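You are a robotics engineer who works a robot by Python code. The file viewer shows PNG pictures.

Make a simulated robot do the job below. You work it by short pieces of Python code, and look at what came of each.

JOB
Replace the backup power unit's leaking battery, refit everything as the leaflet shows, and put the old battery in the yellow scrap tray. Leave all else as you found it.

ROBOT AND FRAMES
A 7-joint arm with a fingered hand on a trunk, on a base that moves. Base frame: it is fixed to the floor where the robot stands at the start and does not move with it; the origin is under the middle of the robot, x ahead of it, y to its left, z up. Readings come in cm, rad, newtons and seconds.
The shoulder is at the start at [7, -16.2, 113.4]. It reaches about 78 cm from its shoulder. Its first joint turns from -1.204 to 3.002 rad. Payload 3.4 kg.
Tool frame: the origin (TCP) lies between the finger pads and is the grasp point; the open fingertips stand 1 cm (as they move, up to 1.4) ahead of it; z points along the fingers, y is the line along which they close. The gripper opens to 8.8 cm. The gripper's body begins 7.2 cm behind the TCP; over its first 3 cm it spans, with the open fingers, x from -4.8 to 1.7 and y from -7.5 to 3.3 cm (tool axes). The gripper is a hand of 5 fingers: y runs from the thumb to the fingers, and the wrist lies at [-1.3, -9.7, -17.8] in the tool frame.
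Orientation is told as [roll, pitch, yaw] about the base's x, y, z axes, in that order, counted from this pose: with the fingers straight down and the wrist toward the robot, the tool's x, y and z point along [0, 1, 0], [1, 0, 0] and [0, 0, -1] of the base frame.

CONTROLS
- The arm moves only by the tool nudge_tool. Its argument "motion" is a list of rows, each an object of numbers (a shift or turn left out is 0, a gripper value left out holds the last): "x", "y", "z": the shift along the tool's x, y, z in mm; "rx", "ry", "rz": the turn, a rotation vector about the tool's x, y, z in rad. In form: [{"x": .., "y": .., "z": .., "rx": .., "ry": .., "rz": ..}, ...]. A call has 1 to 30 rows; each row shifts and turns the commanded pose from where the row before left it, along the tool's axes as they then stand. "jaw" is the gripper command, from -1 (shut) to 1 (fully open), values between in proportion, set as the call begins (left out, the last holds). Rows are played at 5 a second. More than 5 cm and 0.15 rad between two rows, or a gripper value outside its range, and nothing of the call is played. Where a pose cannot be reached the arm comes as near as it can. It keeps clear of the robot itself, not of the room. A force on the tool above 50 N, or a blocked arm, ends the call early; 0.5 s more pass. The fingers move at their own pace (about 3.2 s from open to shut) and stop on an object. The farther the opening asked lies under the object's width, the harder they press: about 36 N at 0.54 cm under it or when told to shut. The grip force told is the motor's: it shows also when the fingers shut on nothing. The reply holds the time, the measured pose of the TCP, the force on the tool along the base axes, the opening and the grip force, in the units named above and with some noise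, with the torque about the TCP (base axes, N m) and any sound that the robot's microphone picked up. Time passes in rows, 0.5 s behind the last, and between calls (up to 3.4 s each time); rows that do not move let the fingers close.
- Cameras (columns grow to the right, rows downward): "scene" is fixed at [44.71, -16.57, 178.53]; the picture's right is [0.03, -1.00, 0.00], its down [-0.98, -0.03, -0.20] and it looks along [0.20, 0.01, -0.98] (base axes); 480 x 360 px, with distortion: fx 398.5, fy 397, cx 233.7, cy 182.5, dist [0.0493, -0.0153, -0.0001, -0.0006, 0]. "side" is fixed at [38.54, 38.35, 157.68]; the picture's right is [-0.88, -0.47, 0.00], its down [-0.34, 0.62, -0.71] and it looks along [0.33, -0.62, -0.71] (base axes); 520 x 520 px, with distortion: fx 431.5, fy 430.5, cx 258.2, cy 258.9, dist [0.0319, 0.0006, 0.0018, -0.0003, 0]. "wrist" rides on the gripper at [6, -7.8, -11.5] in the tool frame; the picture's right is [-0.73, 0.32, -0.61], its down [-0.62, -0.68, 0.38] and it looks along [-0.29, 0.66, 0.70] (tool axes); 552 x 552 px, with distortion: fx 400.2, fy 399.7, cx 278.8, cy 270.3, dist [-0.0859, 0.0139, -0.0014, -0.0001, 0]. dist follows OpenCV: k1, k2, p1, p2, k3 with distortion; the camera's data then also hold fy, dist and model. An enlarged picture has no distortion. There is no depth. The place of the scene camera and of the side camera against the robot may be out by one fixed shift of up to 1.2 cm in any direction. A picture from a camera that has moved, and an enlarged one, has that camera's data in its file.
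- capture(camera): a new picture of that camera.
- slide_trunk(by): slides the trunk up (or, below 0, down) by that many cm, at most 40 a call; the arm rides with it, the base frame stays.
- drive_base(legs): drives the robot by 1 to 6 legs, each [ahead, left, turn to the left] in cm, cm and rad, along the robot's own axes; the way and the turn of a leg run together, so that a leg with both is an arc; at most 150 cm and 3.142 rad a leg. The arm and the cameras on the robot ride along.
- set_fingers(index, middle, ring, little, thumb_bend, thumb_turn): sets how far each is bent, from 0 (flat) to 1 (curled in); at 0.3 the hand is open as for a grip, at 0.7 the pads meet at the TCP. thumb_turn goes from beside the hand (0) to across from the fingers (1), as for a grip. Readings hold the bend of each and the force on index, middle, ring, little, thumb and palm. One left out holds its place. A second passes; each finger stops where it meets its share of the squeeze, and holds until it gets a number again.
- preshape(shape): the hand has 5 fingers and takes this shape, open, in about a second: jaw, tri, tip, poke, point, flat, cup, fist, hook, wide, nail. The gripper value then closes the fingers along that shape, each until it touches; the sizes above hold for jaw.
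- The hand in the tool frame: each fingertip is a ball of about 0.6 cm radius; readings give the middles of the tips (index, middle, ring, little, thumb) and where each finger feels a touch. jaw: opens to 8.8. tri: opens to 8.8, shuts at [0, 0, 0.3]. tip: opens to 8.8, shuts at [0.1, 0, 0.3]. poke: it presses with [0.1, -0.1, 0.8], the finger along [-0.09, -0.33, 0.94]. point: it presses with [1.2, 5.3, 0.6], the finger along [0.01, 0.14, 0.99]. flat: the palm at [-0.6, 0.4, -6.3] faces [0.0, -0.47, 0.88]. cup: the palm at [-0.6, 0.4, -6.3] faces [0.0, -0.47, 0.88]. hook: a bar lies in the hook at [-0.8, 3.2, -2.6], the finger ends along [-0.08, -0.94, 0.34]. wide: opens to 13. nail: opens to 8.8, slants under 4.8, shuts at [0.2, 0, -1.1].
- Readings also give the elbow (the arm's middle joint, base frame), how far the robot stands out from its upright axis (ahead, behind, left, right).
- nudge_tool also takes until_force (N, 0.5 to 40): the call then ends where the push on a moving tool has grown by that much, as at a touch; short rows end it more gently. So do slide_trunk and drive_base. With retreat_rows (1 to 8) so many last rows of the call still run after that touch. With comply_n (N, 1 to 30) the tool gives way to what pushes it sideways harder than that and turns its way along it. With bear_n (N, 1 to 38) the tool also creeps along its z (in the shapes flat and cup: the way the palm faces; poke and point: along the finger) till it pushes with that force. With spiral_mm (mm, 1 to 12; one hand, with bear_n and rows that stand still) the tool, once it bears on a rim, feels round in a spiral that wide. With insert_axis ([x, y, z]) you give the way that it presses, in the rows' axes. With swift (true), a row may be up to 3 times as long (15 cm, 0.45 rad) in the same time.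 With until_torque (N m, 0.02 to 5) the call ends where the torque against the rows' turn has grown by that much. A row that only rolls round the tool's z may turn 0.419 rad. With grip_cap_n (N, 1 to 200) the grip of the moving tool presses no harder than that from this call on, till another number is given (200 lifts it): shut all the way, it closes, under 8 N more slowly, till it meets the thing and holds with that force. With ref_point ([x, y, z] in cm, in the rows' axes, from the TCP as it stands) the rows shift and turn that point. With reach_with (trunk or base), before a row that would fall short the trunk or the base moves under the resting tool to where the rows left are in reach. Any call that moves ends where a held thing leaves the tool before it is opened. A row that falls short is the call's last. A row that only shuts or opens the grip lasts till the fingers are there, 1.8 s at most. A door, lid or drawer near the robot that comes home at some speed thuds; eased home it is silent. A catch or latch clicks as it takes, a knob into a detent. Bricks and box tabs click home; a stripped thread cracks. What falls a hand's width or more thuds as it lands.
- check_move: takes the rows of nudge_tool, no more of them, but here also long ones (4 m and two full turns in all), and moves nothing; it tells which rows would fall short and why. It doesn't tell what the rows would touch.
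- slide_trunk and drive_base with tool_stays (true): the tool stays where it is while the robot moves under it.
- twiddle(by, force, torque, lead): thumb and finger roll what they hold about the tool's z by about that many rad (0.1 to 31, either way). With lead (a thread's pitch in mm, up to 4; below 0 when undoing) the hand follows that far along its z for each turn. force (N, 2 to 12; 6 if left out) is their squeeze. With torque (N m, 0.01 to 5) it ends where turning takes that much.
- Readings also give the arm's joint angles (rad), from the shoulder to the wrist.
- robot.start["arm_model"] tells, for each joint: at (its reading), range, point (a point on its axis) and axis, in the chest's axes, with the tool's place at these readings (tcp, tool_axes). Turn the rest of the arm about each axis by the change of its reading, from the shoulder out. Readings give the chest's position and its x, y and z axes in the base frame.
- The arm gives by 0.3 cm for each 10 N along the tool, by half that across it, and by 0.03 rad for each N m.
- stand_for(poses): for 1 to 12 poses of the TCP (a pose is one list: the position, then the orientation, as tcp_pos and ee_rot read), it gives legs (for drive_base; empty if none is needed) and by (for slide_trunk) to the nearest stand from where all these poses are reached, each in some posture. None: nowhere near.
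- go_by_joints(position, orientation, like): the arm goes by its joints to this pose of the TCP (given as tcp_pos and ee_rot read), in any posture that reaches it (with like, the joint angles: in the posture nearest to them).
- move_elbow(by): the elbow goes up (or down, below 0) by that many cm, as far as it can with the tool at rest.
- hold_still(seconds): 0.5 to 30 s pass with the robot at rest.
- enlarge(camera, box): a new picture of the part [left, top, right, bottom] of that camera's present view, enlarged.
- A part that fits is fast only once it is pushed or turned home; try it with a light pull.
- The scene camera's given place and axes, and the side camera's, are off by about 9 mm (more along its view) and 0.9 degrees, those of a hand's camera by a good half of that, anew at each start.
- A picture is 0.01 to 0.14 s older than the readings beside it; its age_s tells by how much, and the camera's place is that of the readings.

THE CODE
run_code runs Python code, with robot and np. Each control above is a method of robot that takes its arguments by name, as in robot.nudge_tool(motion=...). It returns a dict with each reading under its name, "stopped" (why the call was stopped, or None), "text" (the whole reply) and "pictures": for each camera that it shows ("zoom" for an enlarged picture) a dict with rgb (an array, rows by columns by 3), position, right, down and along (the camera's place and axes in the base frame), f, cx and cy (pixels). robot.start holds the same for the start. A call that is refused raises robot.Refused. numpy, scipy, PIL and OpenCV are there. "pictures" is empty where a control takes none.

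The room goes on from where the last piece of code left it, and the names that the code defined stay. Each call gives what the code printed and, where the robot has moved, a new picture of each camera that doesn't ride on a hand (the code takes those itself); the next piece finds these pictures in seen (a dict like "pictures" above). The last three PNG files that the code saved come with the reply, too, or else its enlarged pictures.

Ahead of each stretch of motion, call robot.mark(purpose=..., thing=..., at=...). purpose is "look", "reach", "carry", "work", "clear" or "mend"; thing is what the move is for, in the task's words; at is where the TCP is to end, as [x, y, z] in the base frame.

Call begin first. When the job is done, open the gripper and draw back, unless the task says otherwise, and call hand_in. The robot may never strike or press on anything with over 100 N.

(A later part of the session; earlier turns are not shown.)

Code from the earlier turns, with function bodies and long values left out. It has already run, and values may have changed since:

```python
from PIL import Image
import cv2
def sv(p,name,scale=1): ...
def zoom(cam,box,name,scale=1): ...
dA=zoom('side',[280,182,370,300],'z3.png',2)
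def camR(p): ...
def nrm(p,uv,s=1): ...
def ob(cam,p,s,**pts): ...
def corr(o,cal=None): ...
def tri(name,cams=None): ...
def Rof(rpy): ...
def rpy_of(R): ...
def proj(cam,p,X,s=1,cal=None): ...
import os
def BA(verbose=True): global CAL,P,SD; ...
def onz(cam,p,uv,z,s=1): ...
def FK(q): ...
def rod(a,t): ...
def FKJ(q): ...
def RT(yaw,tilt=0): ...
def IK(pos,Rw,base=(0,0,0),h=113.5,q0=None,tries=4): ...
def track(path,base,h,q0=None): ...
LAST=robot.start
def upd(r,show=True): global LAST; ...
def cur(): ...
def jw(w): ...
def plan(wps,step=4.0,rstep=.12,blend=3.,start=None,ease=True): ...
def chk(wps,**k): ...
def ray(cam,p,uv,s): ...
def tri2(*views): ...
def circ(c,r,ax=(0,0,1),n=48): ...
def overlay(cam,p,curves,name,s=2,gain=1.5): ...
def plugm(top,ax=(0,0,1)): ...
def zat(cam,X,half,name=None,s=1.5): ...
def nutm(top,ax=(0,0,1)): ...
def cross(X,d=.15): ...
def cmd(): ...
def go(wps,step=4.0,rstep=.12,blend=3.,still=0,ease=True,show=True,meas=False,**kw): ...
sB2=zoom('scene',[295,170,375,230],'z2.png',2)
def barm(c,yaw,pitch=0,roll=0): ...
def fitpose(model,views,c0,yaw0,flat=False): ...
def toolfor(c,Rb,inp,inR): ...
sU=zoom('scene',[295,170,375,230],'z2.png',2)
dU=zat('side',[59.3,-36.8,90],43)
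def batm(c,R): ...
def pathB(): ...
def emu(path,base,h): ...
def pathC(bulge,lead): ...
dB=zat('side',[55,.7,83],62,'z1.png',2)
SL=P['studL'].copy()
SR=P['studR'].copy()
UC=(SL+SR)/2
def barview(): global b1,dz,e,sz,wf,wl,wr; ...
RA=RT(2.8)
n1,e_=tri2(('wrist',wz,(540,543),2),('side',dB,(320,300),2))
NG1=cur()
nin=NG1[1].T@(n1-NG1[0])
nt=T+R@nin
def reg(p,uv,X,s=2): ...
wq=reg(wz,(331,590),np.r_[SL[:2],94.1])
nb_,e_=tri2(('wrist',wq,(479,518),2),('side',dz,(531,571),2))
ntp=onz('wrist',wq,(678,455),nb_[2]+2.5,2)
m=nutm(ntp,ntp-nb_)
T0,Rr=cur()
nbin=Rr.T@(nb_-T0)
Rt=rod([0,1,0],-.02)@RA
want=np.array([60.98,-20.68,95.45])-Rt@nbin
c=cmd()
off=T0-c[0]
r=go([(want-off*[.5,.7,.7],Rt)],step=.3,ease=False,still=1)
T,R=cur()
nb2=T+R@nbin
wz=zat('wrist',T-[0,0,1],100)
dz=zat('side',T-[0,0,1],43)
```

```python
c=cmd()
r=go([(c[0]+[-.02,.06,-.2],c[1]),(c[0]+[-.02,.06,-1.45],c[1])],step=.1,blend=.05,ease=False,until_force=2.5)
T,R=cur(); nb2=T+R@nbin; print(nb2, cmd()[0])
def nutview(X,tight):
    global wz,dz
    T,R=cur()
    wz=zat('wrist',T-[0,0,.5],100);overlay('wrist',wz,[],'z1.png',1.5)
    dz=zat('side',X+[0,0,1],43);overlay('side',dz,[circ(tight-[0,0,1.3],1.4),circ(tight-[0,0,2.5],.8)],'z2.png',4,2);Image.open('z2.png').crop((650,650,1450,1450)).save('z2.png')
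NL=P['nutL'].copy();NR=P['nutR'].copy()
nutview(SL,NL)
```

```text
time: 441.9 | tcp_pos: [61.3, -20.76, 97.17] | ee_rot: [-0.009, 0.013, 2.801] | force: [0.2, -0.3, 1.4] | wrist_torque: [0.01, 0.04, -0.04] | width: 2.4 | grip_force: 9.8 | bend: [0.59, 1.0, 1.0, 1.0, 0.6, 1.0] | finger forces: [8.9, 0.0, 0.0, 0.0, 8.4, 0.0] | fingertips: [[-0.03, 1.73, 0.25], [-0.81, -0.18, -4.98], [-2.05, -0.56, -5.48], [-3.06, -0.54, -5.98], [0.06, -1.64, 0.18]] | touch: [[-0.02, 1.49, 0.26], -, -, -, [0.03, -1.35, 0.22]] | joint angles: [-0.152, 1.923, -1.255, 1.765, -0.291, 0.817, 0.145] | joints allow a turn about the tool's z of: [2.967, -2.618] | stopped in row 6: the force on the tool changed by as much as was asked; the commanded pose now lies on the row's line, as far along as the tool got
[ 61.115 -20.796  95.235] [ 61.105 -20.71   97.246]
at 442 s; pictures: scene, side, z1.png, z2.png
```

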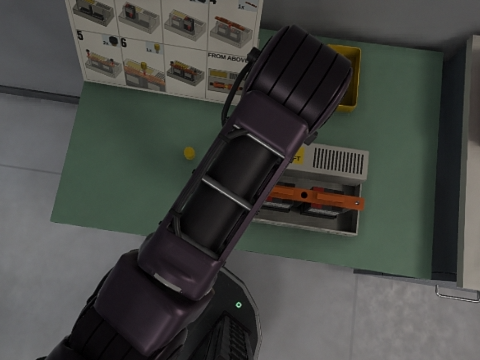

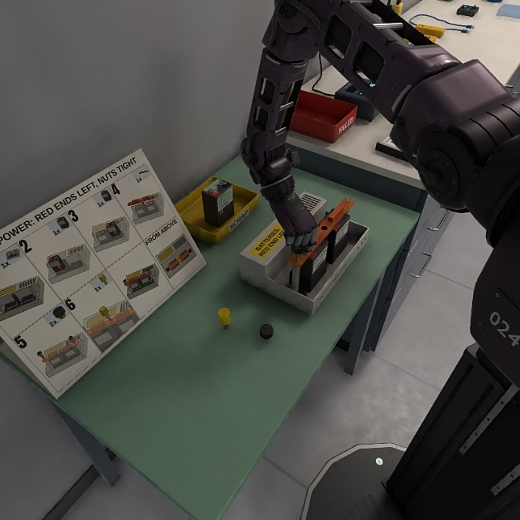

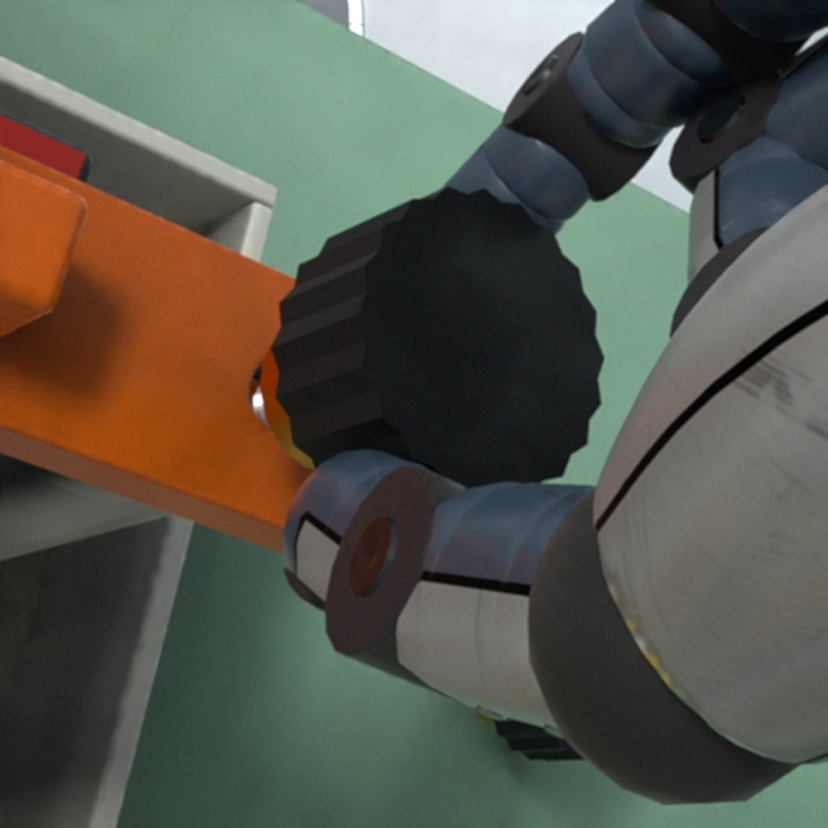

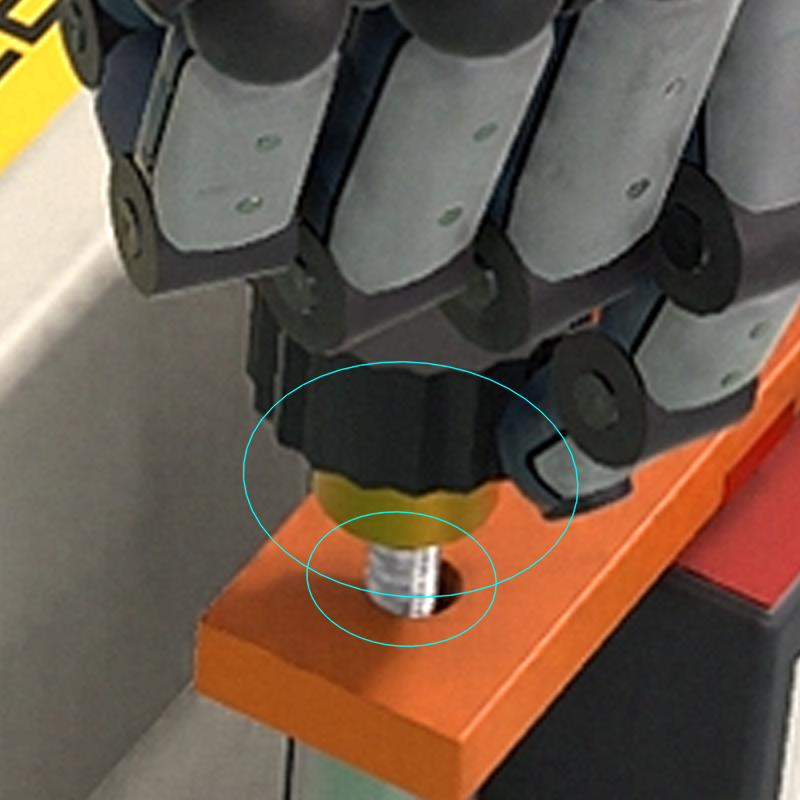

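```python
wq=reg(wz,(275,403),np.r_[60.98,-20.68,94.1],1.5)
nb3,e_=tri2(('wrist',wq,(331.5,394),1.5),('side',dz,(1055,1132),4)); print(nb3,e_)
print(onz('side',dz,(650+401,650+592),94.1,4))
w3=zat('wrist',np.r_[SL[:2],94.6],46);
q=dict(w3);q['position']=wq['position']
overlay('wrist',q,[circ(nb3,.8),circ([60.98,-20.68,94.1],.3),circ([60.98,-20.68,nb3[2]],.8)],'z1.png',2,1.5)
```

```text
shift [0.149 0.121 0.023]
[ 61.075 -20.732  95.284] [0.033 0.033]
[ 60.955 -20.647  94.1  ]
at 442 s; pictures: z1.png
```

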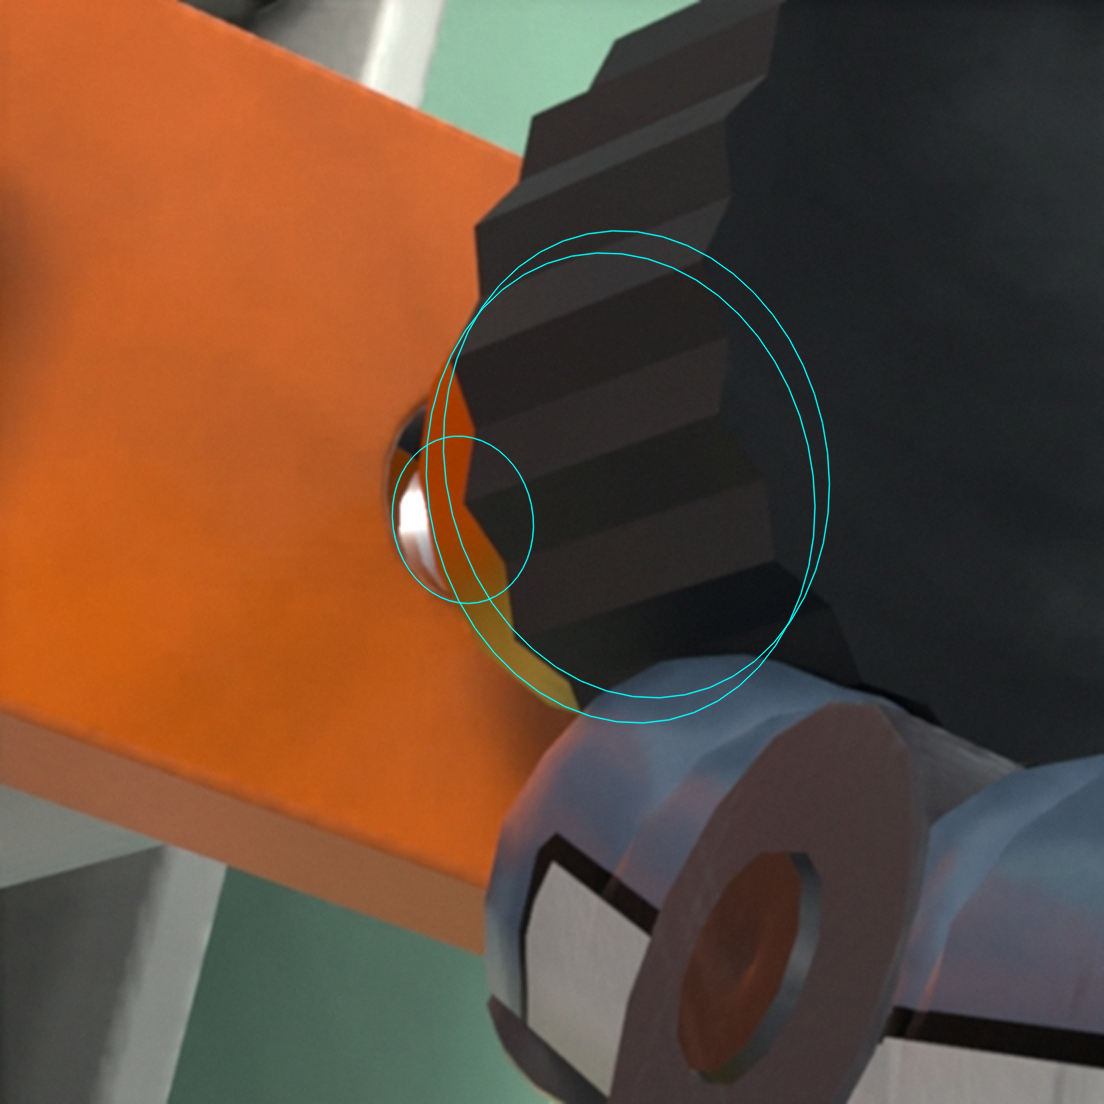

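```python
c=cmd()
r=go([(c[0]+[-.1,.07,0],c[1]),(c[0]+[-.1,.07,-1.05],c[1])],step=.07,blend=.02,ease=False,until_force=3.5)
T,R=cur(); nb2=T+R@nbin; print(nb2, cmd()[0])
nutview(SL,NL)
```

```text
time: 445.9 | tcp_pos: [61.09, -20.63, 96.42] | ee_rot: [-0.009, 0.013, 2.801] | force: [1.6, -0.6, -0.2] | wrist_torque: [0.0, -0.03, -0.02] | width: 2.46 | grip_force: 9.6 | bend: [0.59, 1.0, 1.0, 1.0, 0.6, 1.0] | finger forces: [8.5, 0.0, 0.0, 0.1, 9.4, 0.0] | fingertips: [[-0.03, 1.73, 0.25], [-0.81, -0.18, -4.98], [-2.14, -0.36, -5.48], [-3.06, -0.54, -5.98], [0.06, -1.64, 0.18]] | touch: [[-0.07, 1.4, 0.28], -, -, -, [-0.03, -1.19, 0.24]] | joint angles: [-0.161, 1.901, -1.244, 1.758, -0.302, 0.803, 0.155] | joints allow a turn about the tool's z of: [2.967, -2.618] | stopped in row 17: the force on the tool changed by as much as was asked; the commanded pose now lies on the row's line, as far along as the tool got
[ 60.905 -20.666  94.485] [ 61.057 -20.66   96.427]
at 446 s; pictures: scene, side, z1.png, z2.png
```

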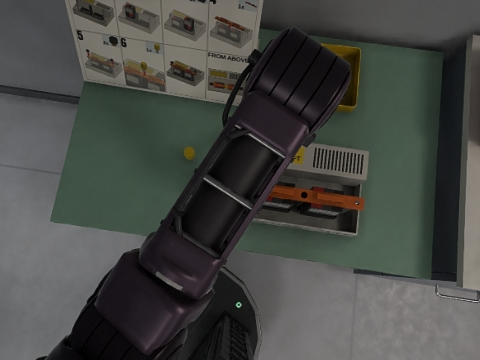

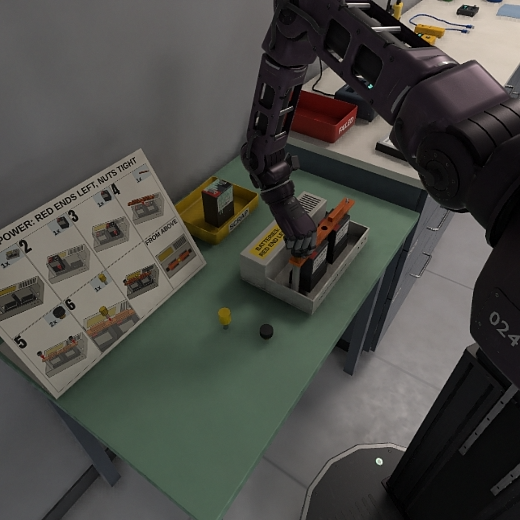

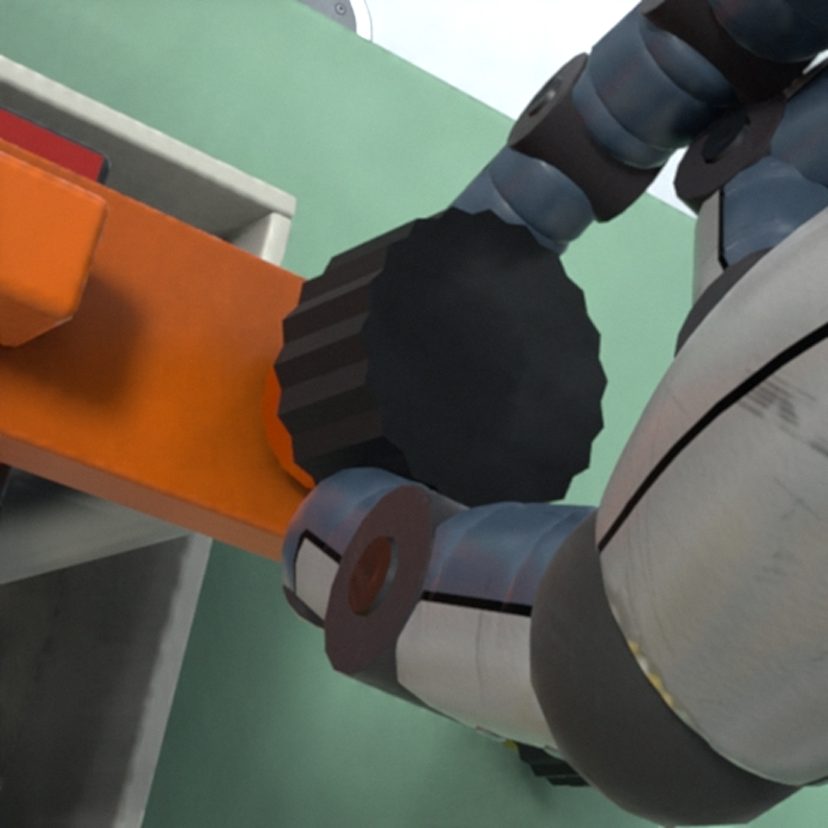

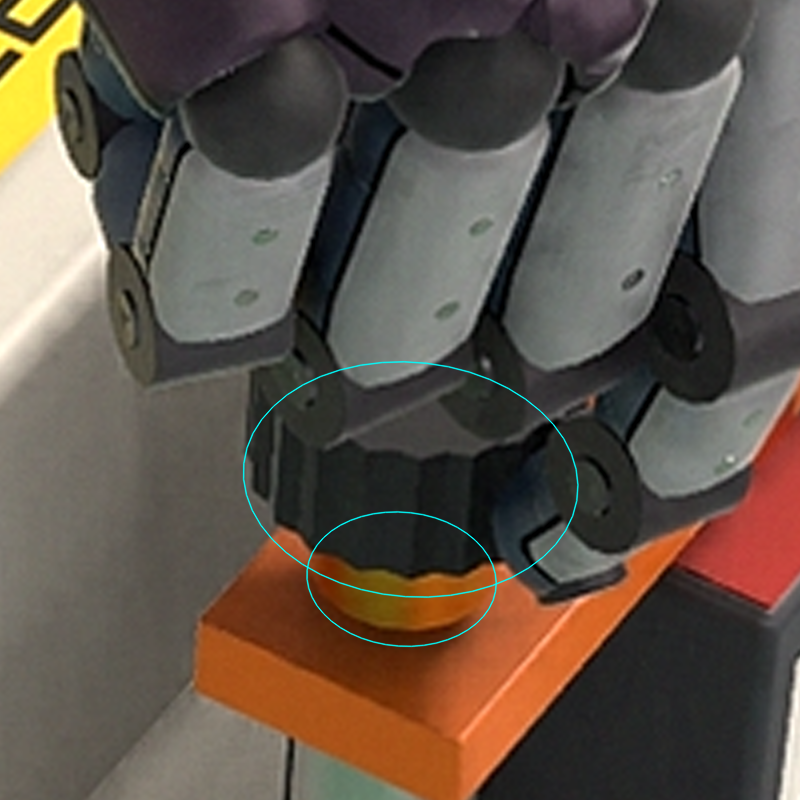

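```python
robot.mark(purpose='work',thing='left nut',at=[61,-20.7,96.4])
r=upd(robot.twiddle(by=2.3,force=8,lead=1.0)); totL=r['fingers rolled']
c=cmd(); print(c[0],rpy_of(c[1]))
nutview(SL,NL)
```

```text
time: 454.8 | tcp_pos: [61.15, -20.66, 96.44] | ee_rot: [-0.009, 0.013, 2.801] | force: [0.3, -0.3, -0.8] | wrist_torque: [0.01, -0.01, 0.03] | width: 3.04 | grip_force: 0.0 | bend: [0.56, 0.96, 0.97, 0.99, 0.59, 1.0] | finger forces: [0.0, 0.0, 0.0, 0.0, 0.1, 0.1] | fingertips: [[0.58, 2.16, 0.3], [-0.72, -0.18, -4.47], [-2.12, -0.51, -4.92], [-3.14, -0.57, -5.48], [-0.54, -2.04, 0.31]] | joint angles: [-0.161, 1.899, -1.244, 1.758, -0.304, 0.801, 0.155] | fingers rolled: 2.269 | strokes: 4
[ 61.044 -20.663  96.396] [-0.007  0.019  2.8  ]
at 455 s; pictures: scene, side, z1.png, z2.png
```

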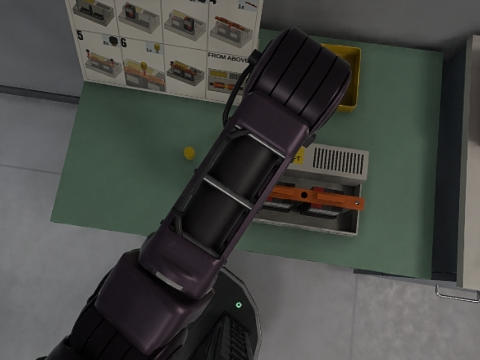

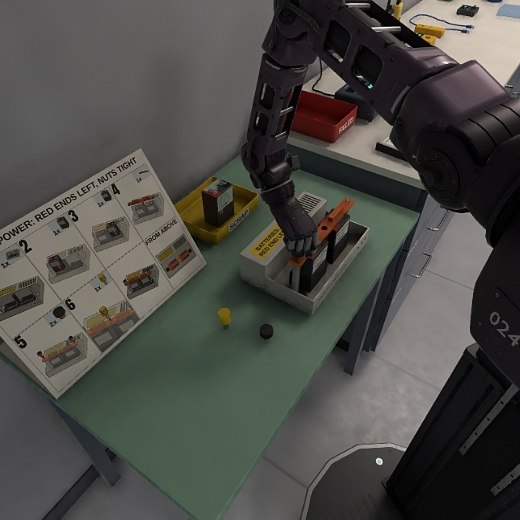

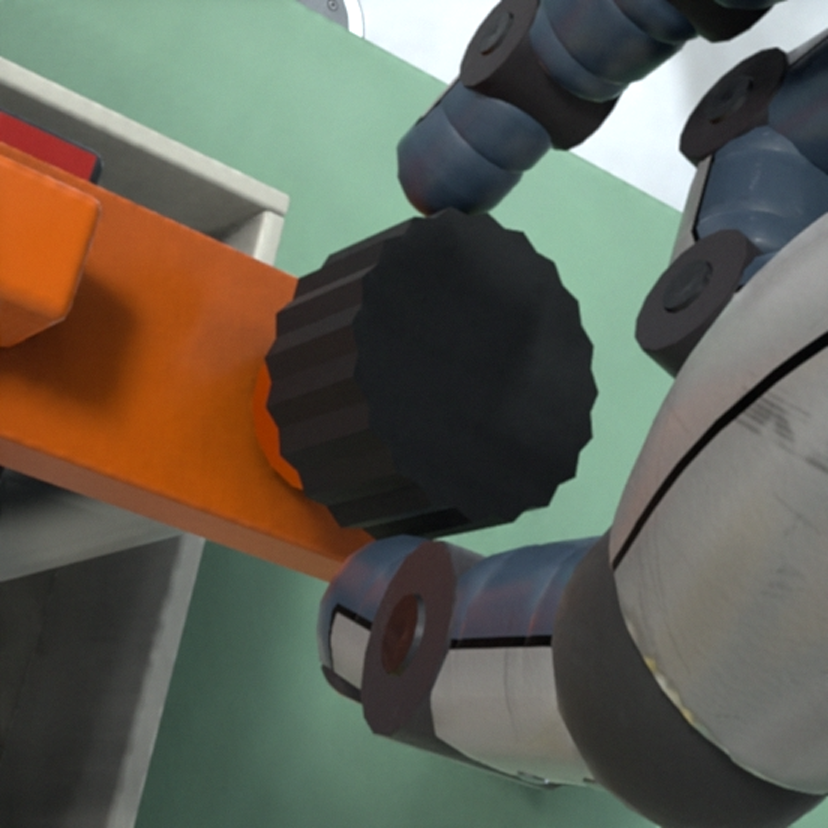

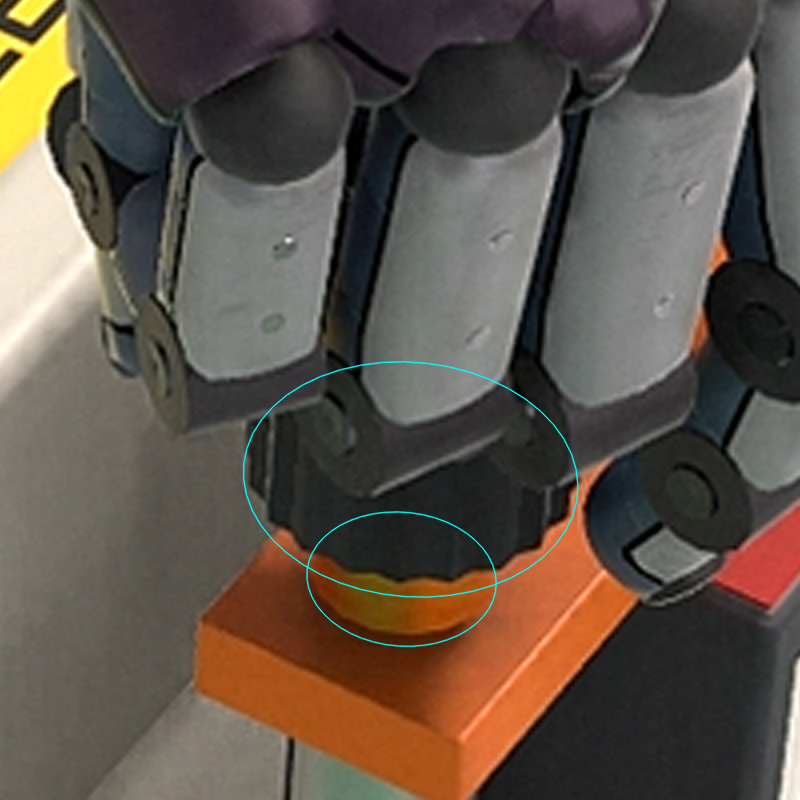

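```python
r=upd(robot.twiddle(by=20,force=10,lead=1.0)); totL+=r['fingers rolled']; print(totL)
c=cmd(); print(c[0],rpy_of(c[1]))
nutview(SL,NL)
```

```text
time: 530.6 | tcp_pos: [59.91, -19.87, 95.85] | ee_rot: [0.009, 0.0, -2.816] | force: [-0.1, 1.4, -1.6] | mean force: [-3.01, 0.39, -0.41] | wrist_torque: [-0.01, 0.0, 0.01] | width: 3.54 | grip_force: 0.1 | bend: [0.54, 0.93, 0.95, 0.96, 0.53, 1.0] | finger forces: [0.1, 0.0, 0.0, 0.0, 1.2, 0.1] | fingertips: [[0.02, 2.27, 0.25], [-0.68, -0.23, -4.04], [-2.1, -0.54, -4.68], [-3.12, -0.68, -5.19], [-0.16, -2.45, 0.28]] | touch: [-, -, -, -, [0.31, -1.95, 0.22]] | joint angles: [-0.379, 1.899, -0.904, 1.918, -0.963, 0.819, 0.304] | fingers rolled: 17.104 | strokes: 25 | stopped: it turns too hard, or the strokes slip, at about 0.36 N m
19.372999999999998
[ 59.886 -19.893  95.916] [ 0.01   0.    -2.816]
at 531 s; pictures: scene, side, z1.png, z2.png
```

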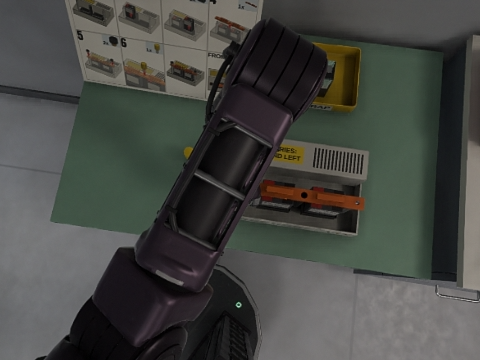

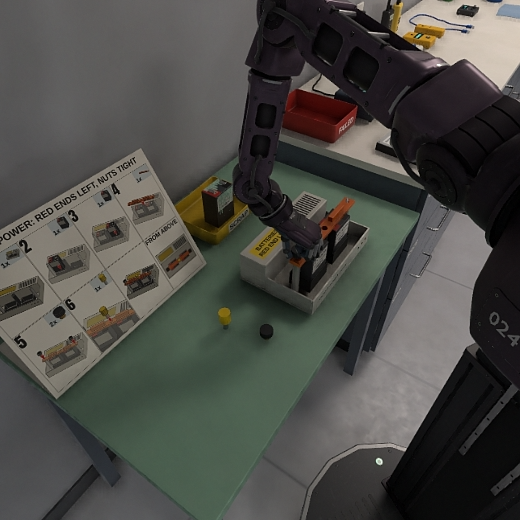

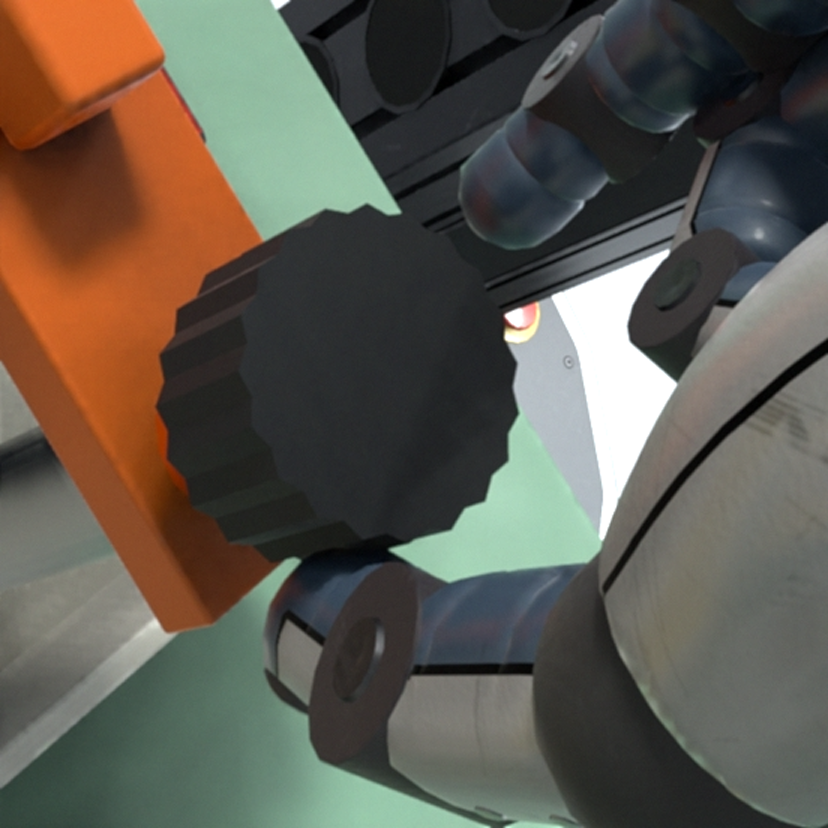

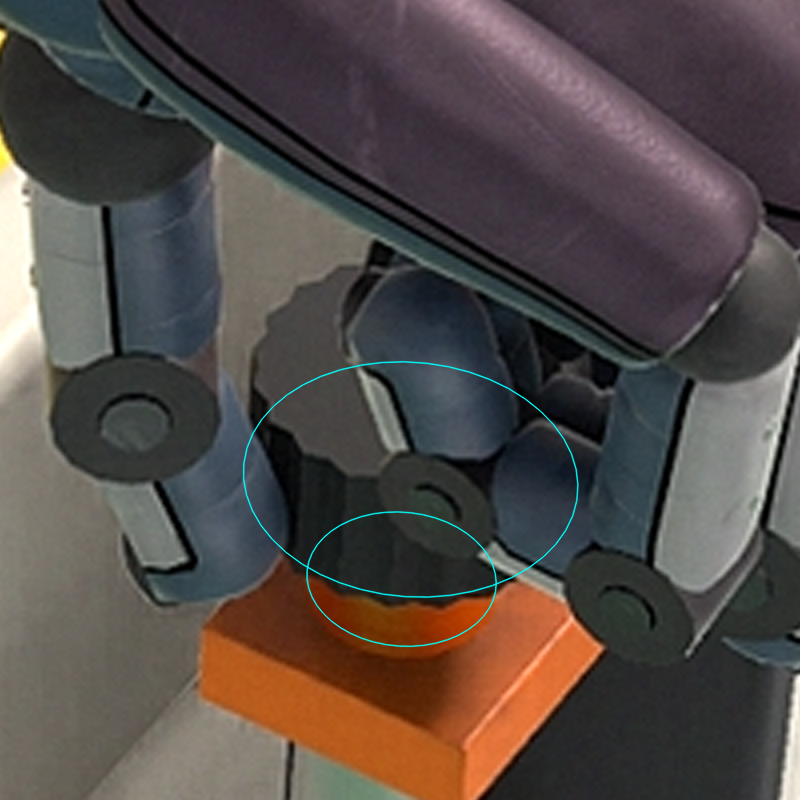

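```python
dA2=robot.enlarge(camera='side',box=[280,182,370,300])['pictures']['zoom']
sB3=robot.enlarge(camera='scene',box=[295,170,375,230])['pictures']['zoom']
def shift(p,q,c,h=14,s=2):
    a=cv2.cvtColor(np.asarray(p['rgb']).astype('uint8'),cv2.COLOR_RGB2GRAY).astype('float32');b=cv2.cvtColor(np.asarray(q['rgb']).astype('uint8'),cv2.COLOR_RGB2GRAY).astype('float32')
    x,y=int(c[0]/s),int(c[1]/s);m=8
    A=cv2.resize(a[y-h:y+h,x-h:x+h],None,fx=5,fy=5,interpolation=cv2.INTER_CUBIC);B=cv2.resize(b[y-h-m:y+h+m,x-h-m:x+h+m],None,fx=5,fy=5,interpolation=cv2.INTER_CUBIC)
    _,v,_,l=cv2.minMaxLoc(cv2.matchTemplate(B,A,cv2.TM_CCOEFF_NORMED)); return np.array(l)/5-m,round(v,2)
for n,c in dict(leds=(860,520),text=(560,920),lab=(470,700),barL=(296,730),cornerR=(900,410)).items(): print(n,shift(dA,dA2,c))
print(shift(sB2,sB3,(755,380)),shift(sB2,sB3,(789,163)))
def crop(p,box,k=6,g=1.8): return np.clip(cv2.resize(np.asarray(p['rgb']).astype('uint8')[box[1]:box[3],box[0]:box[2]],None,fx=k,fy=k,interpolation=cv2.INTER_CUBIC)*g,0,255).astype('uint8')
Image.fromarray(np.hstack([crop(dA,(90,270,200,400)),crop(dA2,(90,270,200,400))])).save('z1.png')
```

```text
leds (array([0., 0.]), 0.99)
text (array([0., 0.]), 0.99)
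lab (array([0. , 0.4]), 0.96)
barL (array([3. , 0.2]), 0.93)
cornerR (array([0., 0.]), 1.0)
(array([0., 0.]), 0.89) (array([0., 0.]), 1.0)
at 531 s; pictures: z1.png
```

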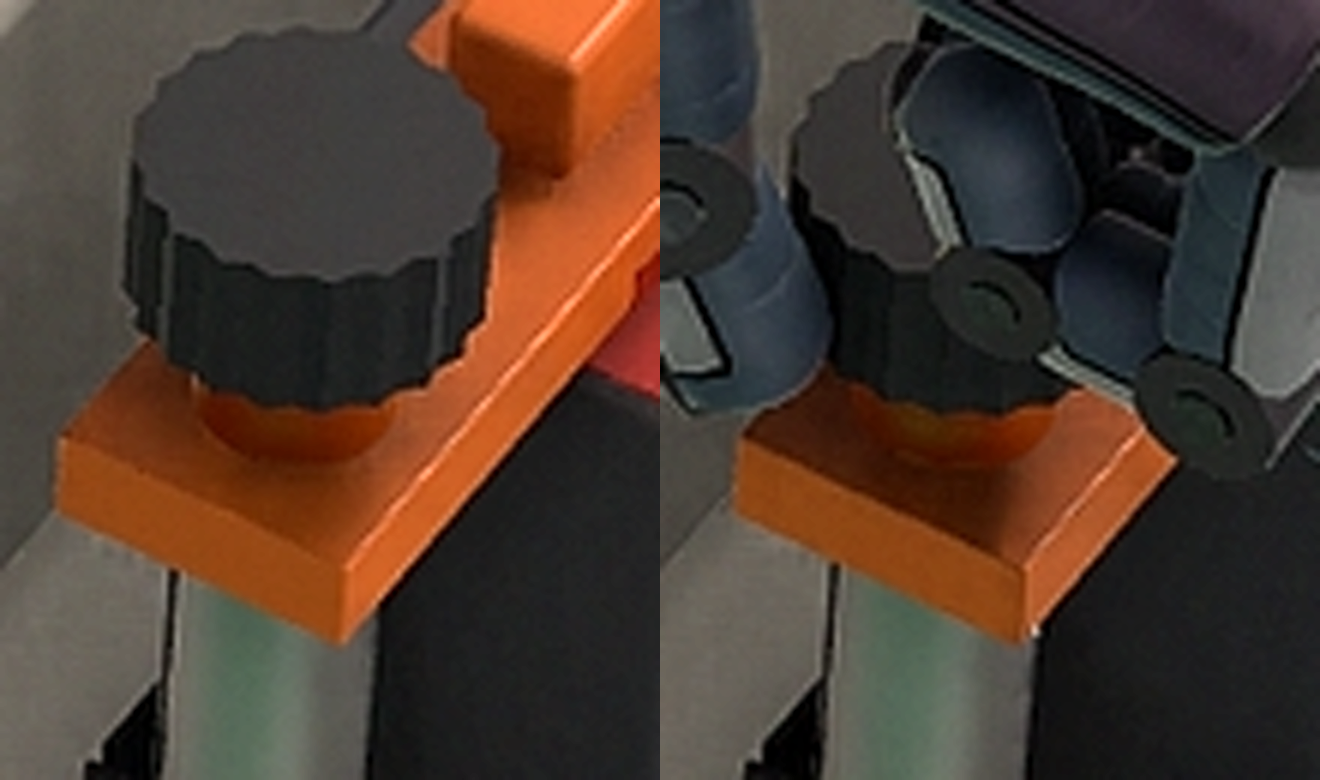

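```python
SOCK,e_=tri2(('scene',sU,(102,303),2),('side',dU,(416,549),2));print(SOCK,e_,P['pin'],UC)
dC=zat('side',UC,43)
overlay('scene',sB3,[circ(np.r_[SOCK[:2],94.1],.6)],'t.png',8,2); a=Image.open('t.png').crop((200,930,750,1480))
overlay('scene',sU,[circ(SOCK,.6)],'t.png',8,3.5); b_=Image.open('t.png').crop((150,930,700,1480))
overlay('side',dC,[circ(np.r_[SOCK[:2],94.1],.6)],'t.png',8,2); u,v=proj('side',dC,UC,8); c_=Image.open('t.png').crop((int(u-275),int(v-275),int(u-275)+550,int(v-275)+550))
os.remove('t.png'); Image.fromarray(np.hstack([np.array(a),np.array(b_),np.array(c_)])).save('z1.png')
```

```text
[ 59.76  -31.828  93.184] [0.001 0.001] [ 59.785 -31.865  96.799] [ 59.772 -31.818  94.1  ]
at 531 s; pictures: z1.png
```

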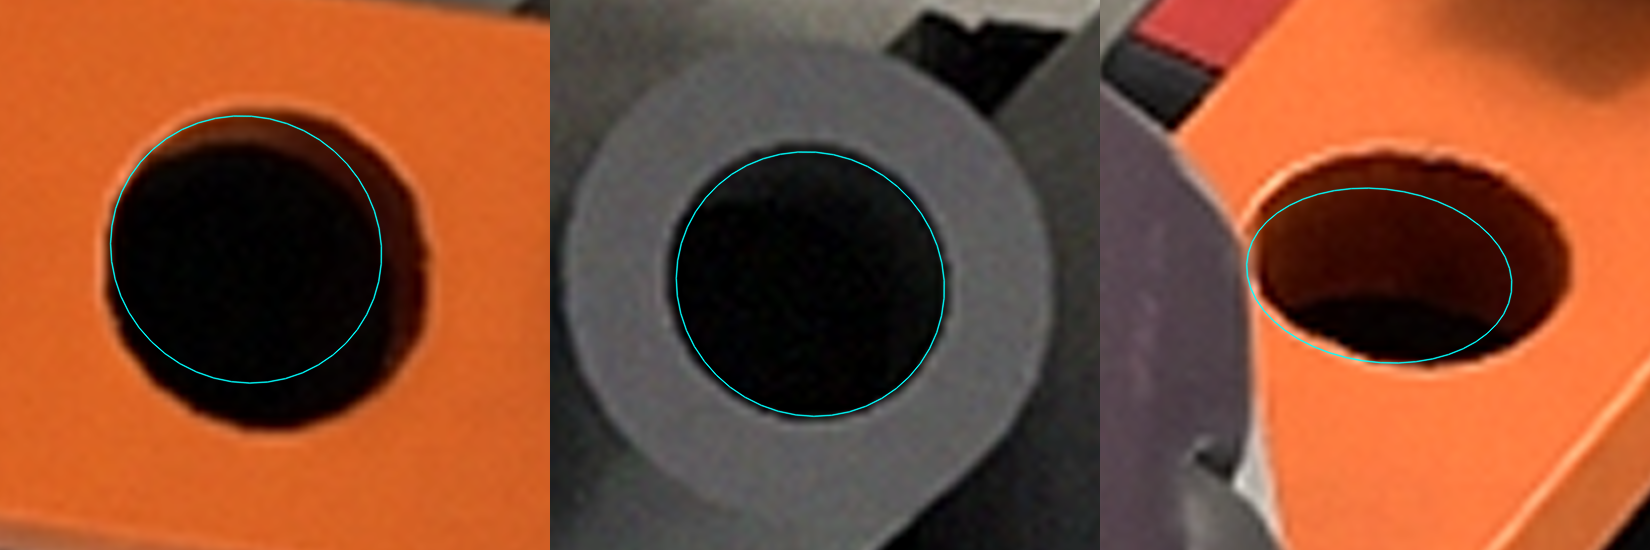

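```python
Image.fromarray(np.hstack([crop(dA,(300,30,410,170)),crop(dA2,(300,30,410,170))])).save('z1.png')
Image.fromarray(np.hstack([crop(sB2,(320,140,430,250)),crop(sB3,(320,140,430,250))])).save('z2.png')
```

```text
at 531 s; pictures: z1.png, z2.png
```

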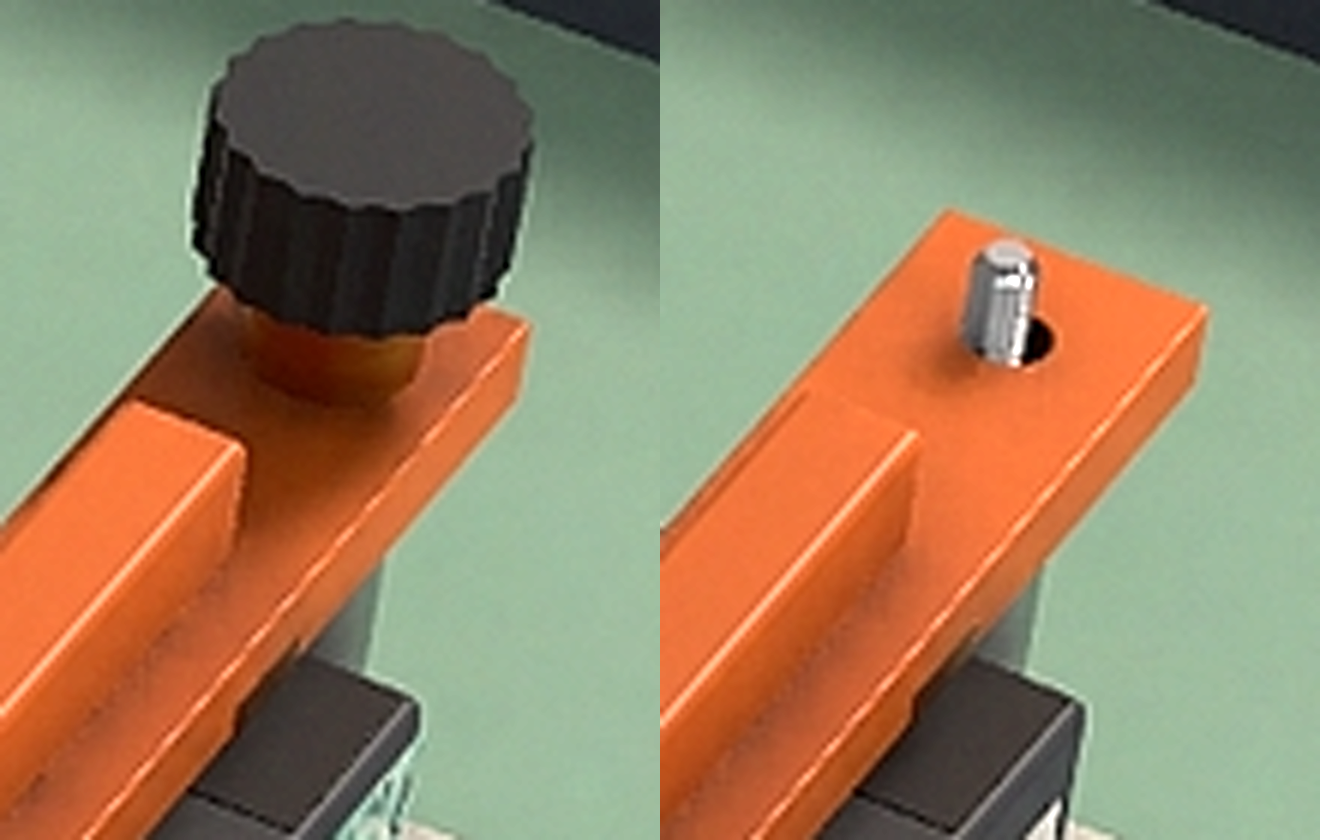

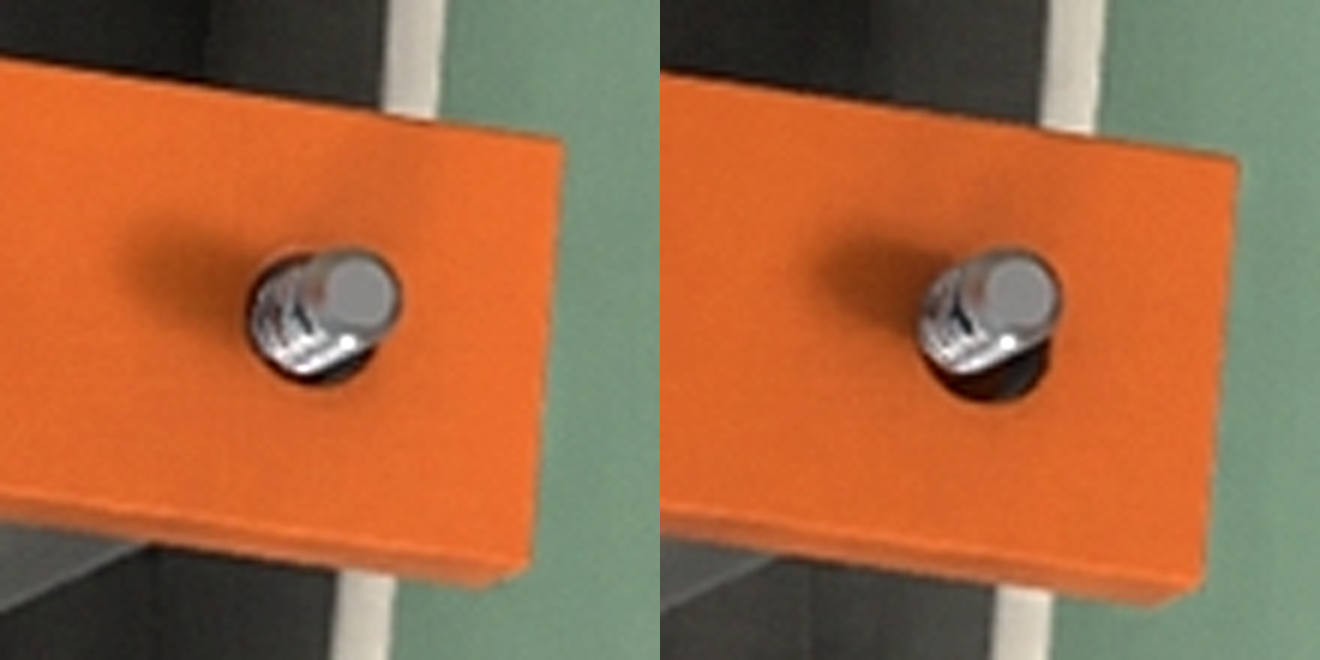

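```python
c=cmd(); RA=RT(3.25)
N2=onz('side',dB,(448,90),84.53,2)
robot.mark(purpose='clear',thing='left nut',at=[60.6,-20.2,101])
r=go([(c[0]+[.5,-.2,.1],c[1]),([60.6,-20.2,98.5],c[1])],step=.8,blend=.3,jaw=jw(4.4))
robot.mark(purpose='reach',thing='right nut',at=[N2[0],N2[1],84.25])
wps=[([60.8,-19,101.5],c[1]),([61.3,-9,100],RA),(N2+[0,0,8],RA),(N2+[0,0,1.8],RA)]
print(N2,N2+[0,0,-.3]+RA@np.array([6,-7.8,-11.5]))
print(emu(wps+[(N2-[0,0,.3],RA),(N2+[0,0,15],RA),([60,-25,101.5],RT(3.4)),(SR+[0,0,6],RT(3.7)),(SR+[0,0,1],RT(3.7)),(SR+[0,0,1],RT(4.6)),(SR+[0,0,1],RT(3.7)),(SR+[0,0,1],RT(2.9))],LAST['robot x, y, heading'],LAST['chest position'][2]))
dA3=robot.enlarge(camera='side',box=[280,182,370,300])['pictures']['zoom']
Image.fromarray(np.hstack([crop(dA,(90,240,200,400),5),crop(dA3,(90,240,200,400),5)])).save('z1.png')
```

```text
time: 532.1 | tcp_pos: [60.59, -19.99, 98.62] | ee_rot: [0.009, 0.0, -2.816] | force: [-0.1, -0.1, 0.2] | wrist_torque: [0.0, 0.0, -0.01] | width: 4.37 | grip_force: 0.0 | bend: [0.5, 0.93, 0.95, 0.96, 0.51, 1.0] | finger forces: [0.1, 0.0, 0.0, 0.0, 0.1, 0.1] | fingertips: [[-0.02, 2.68, 0.38], [-0.68, -0.23, -4.04], [-2.1, -0.54, -4.68], [-3.12, -0.68, -5.19], [-0.01, -2.9, 0.25]] | joint angles: [-0.323, 1.984, -0.96, 1.946, -0.887, 0.84, 0.236] | joints allow a turn about the tool's z of: [2.618, -1.92]
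[61.458 -8.144 84.53 ] [ 69.862 -13.265  95.73 ]
every row is in reach
at 532 s; pictures: scene, side, z1.png
```

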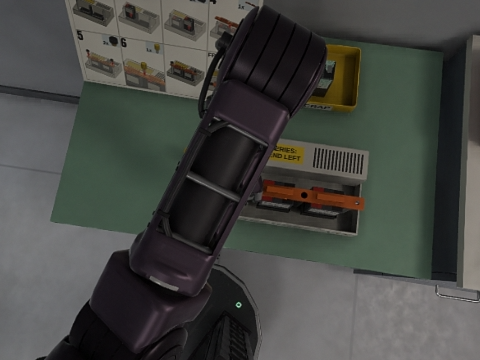

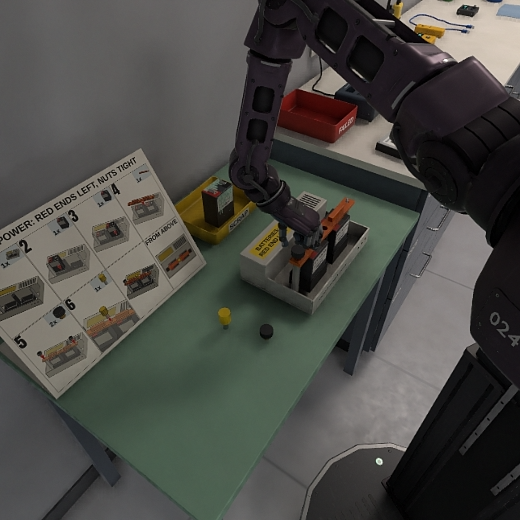

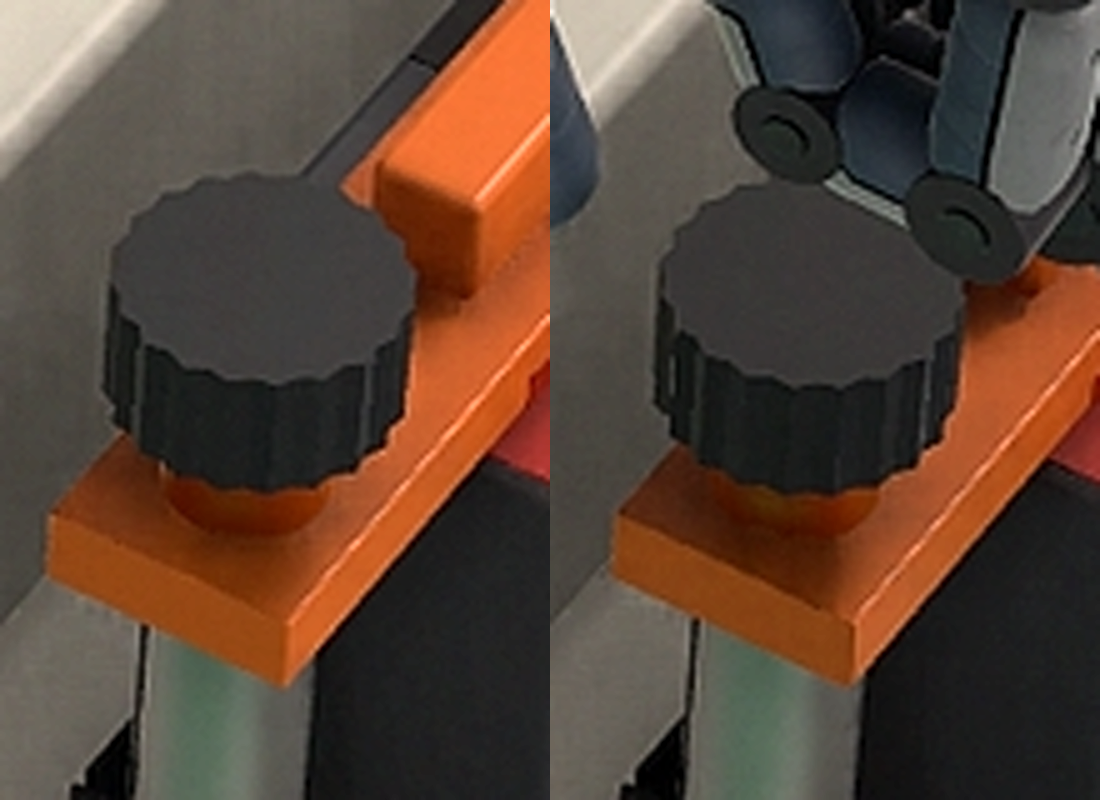

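```python
RA=RT(3.1)
r=go([([60.8,-19,101],RT(3.4)),([61.3,-9,100],RA),(N2+[0,0,8],RA),(N2+[0,0,1.6],RA)],step=3.2,still=1)
wz=zat('wrist',N2,110);overlay('wrist',wz,nutm(N2)[:1],'z1.png')
```

```text
time: 535.5 | tcp_pos: [61.67, -8.24, 85.96] | ee_rot: [-0.002, -0.003, 3.1] | force: [0.0, 0.2, -0.2] | wrist_torque: [-0.04, 0.03, -0.01] | width: 4.39 | grip_force: 0.0 | bend: [0.5, 0.93, 0.95, 0.96, 0.51, 1.0] | finger forces: [0.0, 0.0, 0.0, 0.0, 0.1, 0.0] | fingertips: [[-0.02, 2.68, 0.38], [-0.68, -0.23, -4.04], [-2.1, -0.54, -4.68], [-3.12, -0.68, -5.19], [-0.01, -2.9, 0.25]] | joint angles: [-0.229, 1.248, -0.478, 1.557, -1.344, 1.248, 0.848] | joints allow a turn about the tool's z of: [1.571, -2.618]
at 536 s; pictures: scene, side, z1.png
```

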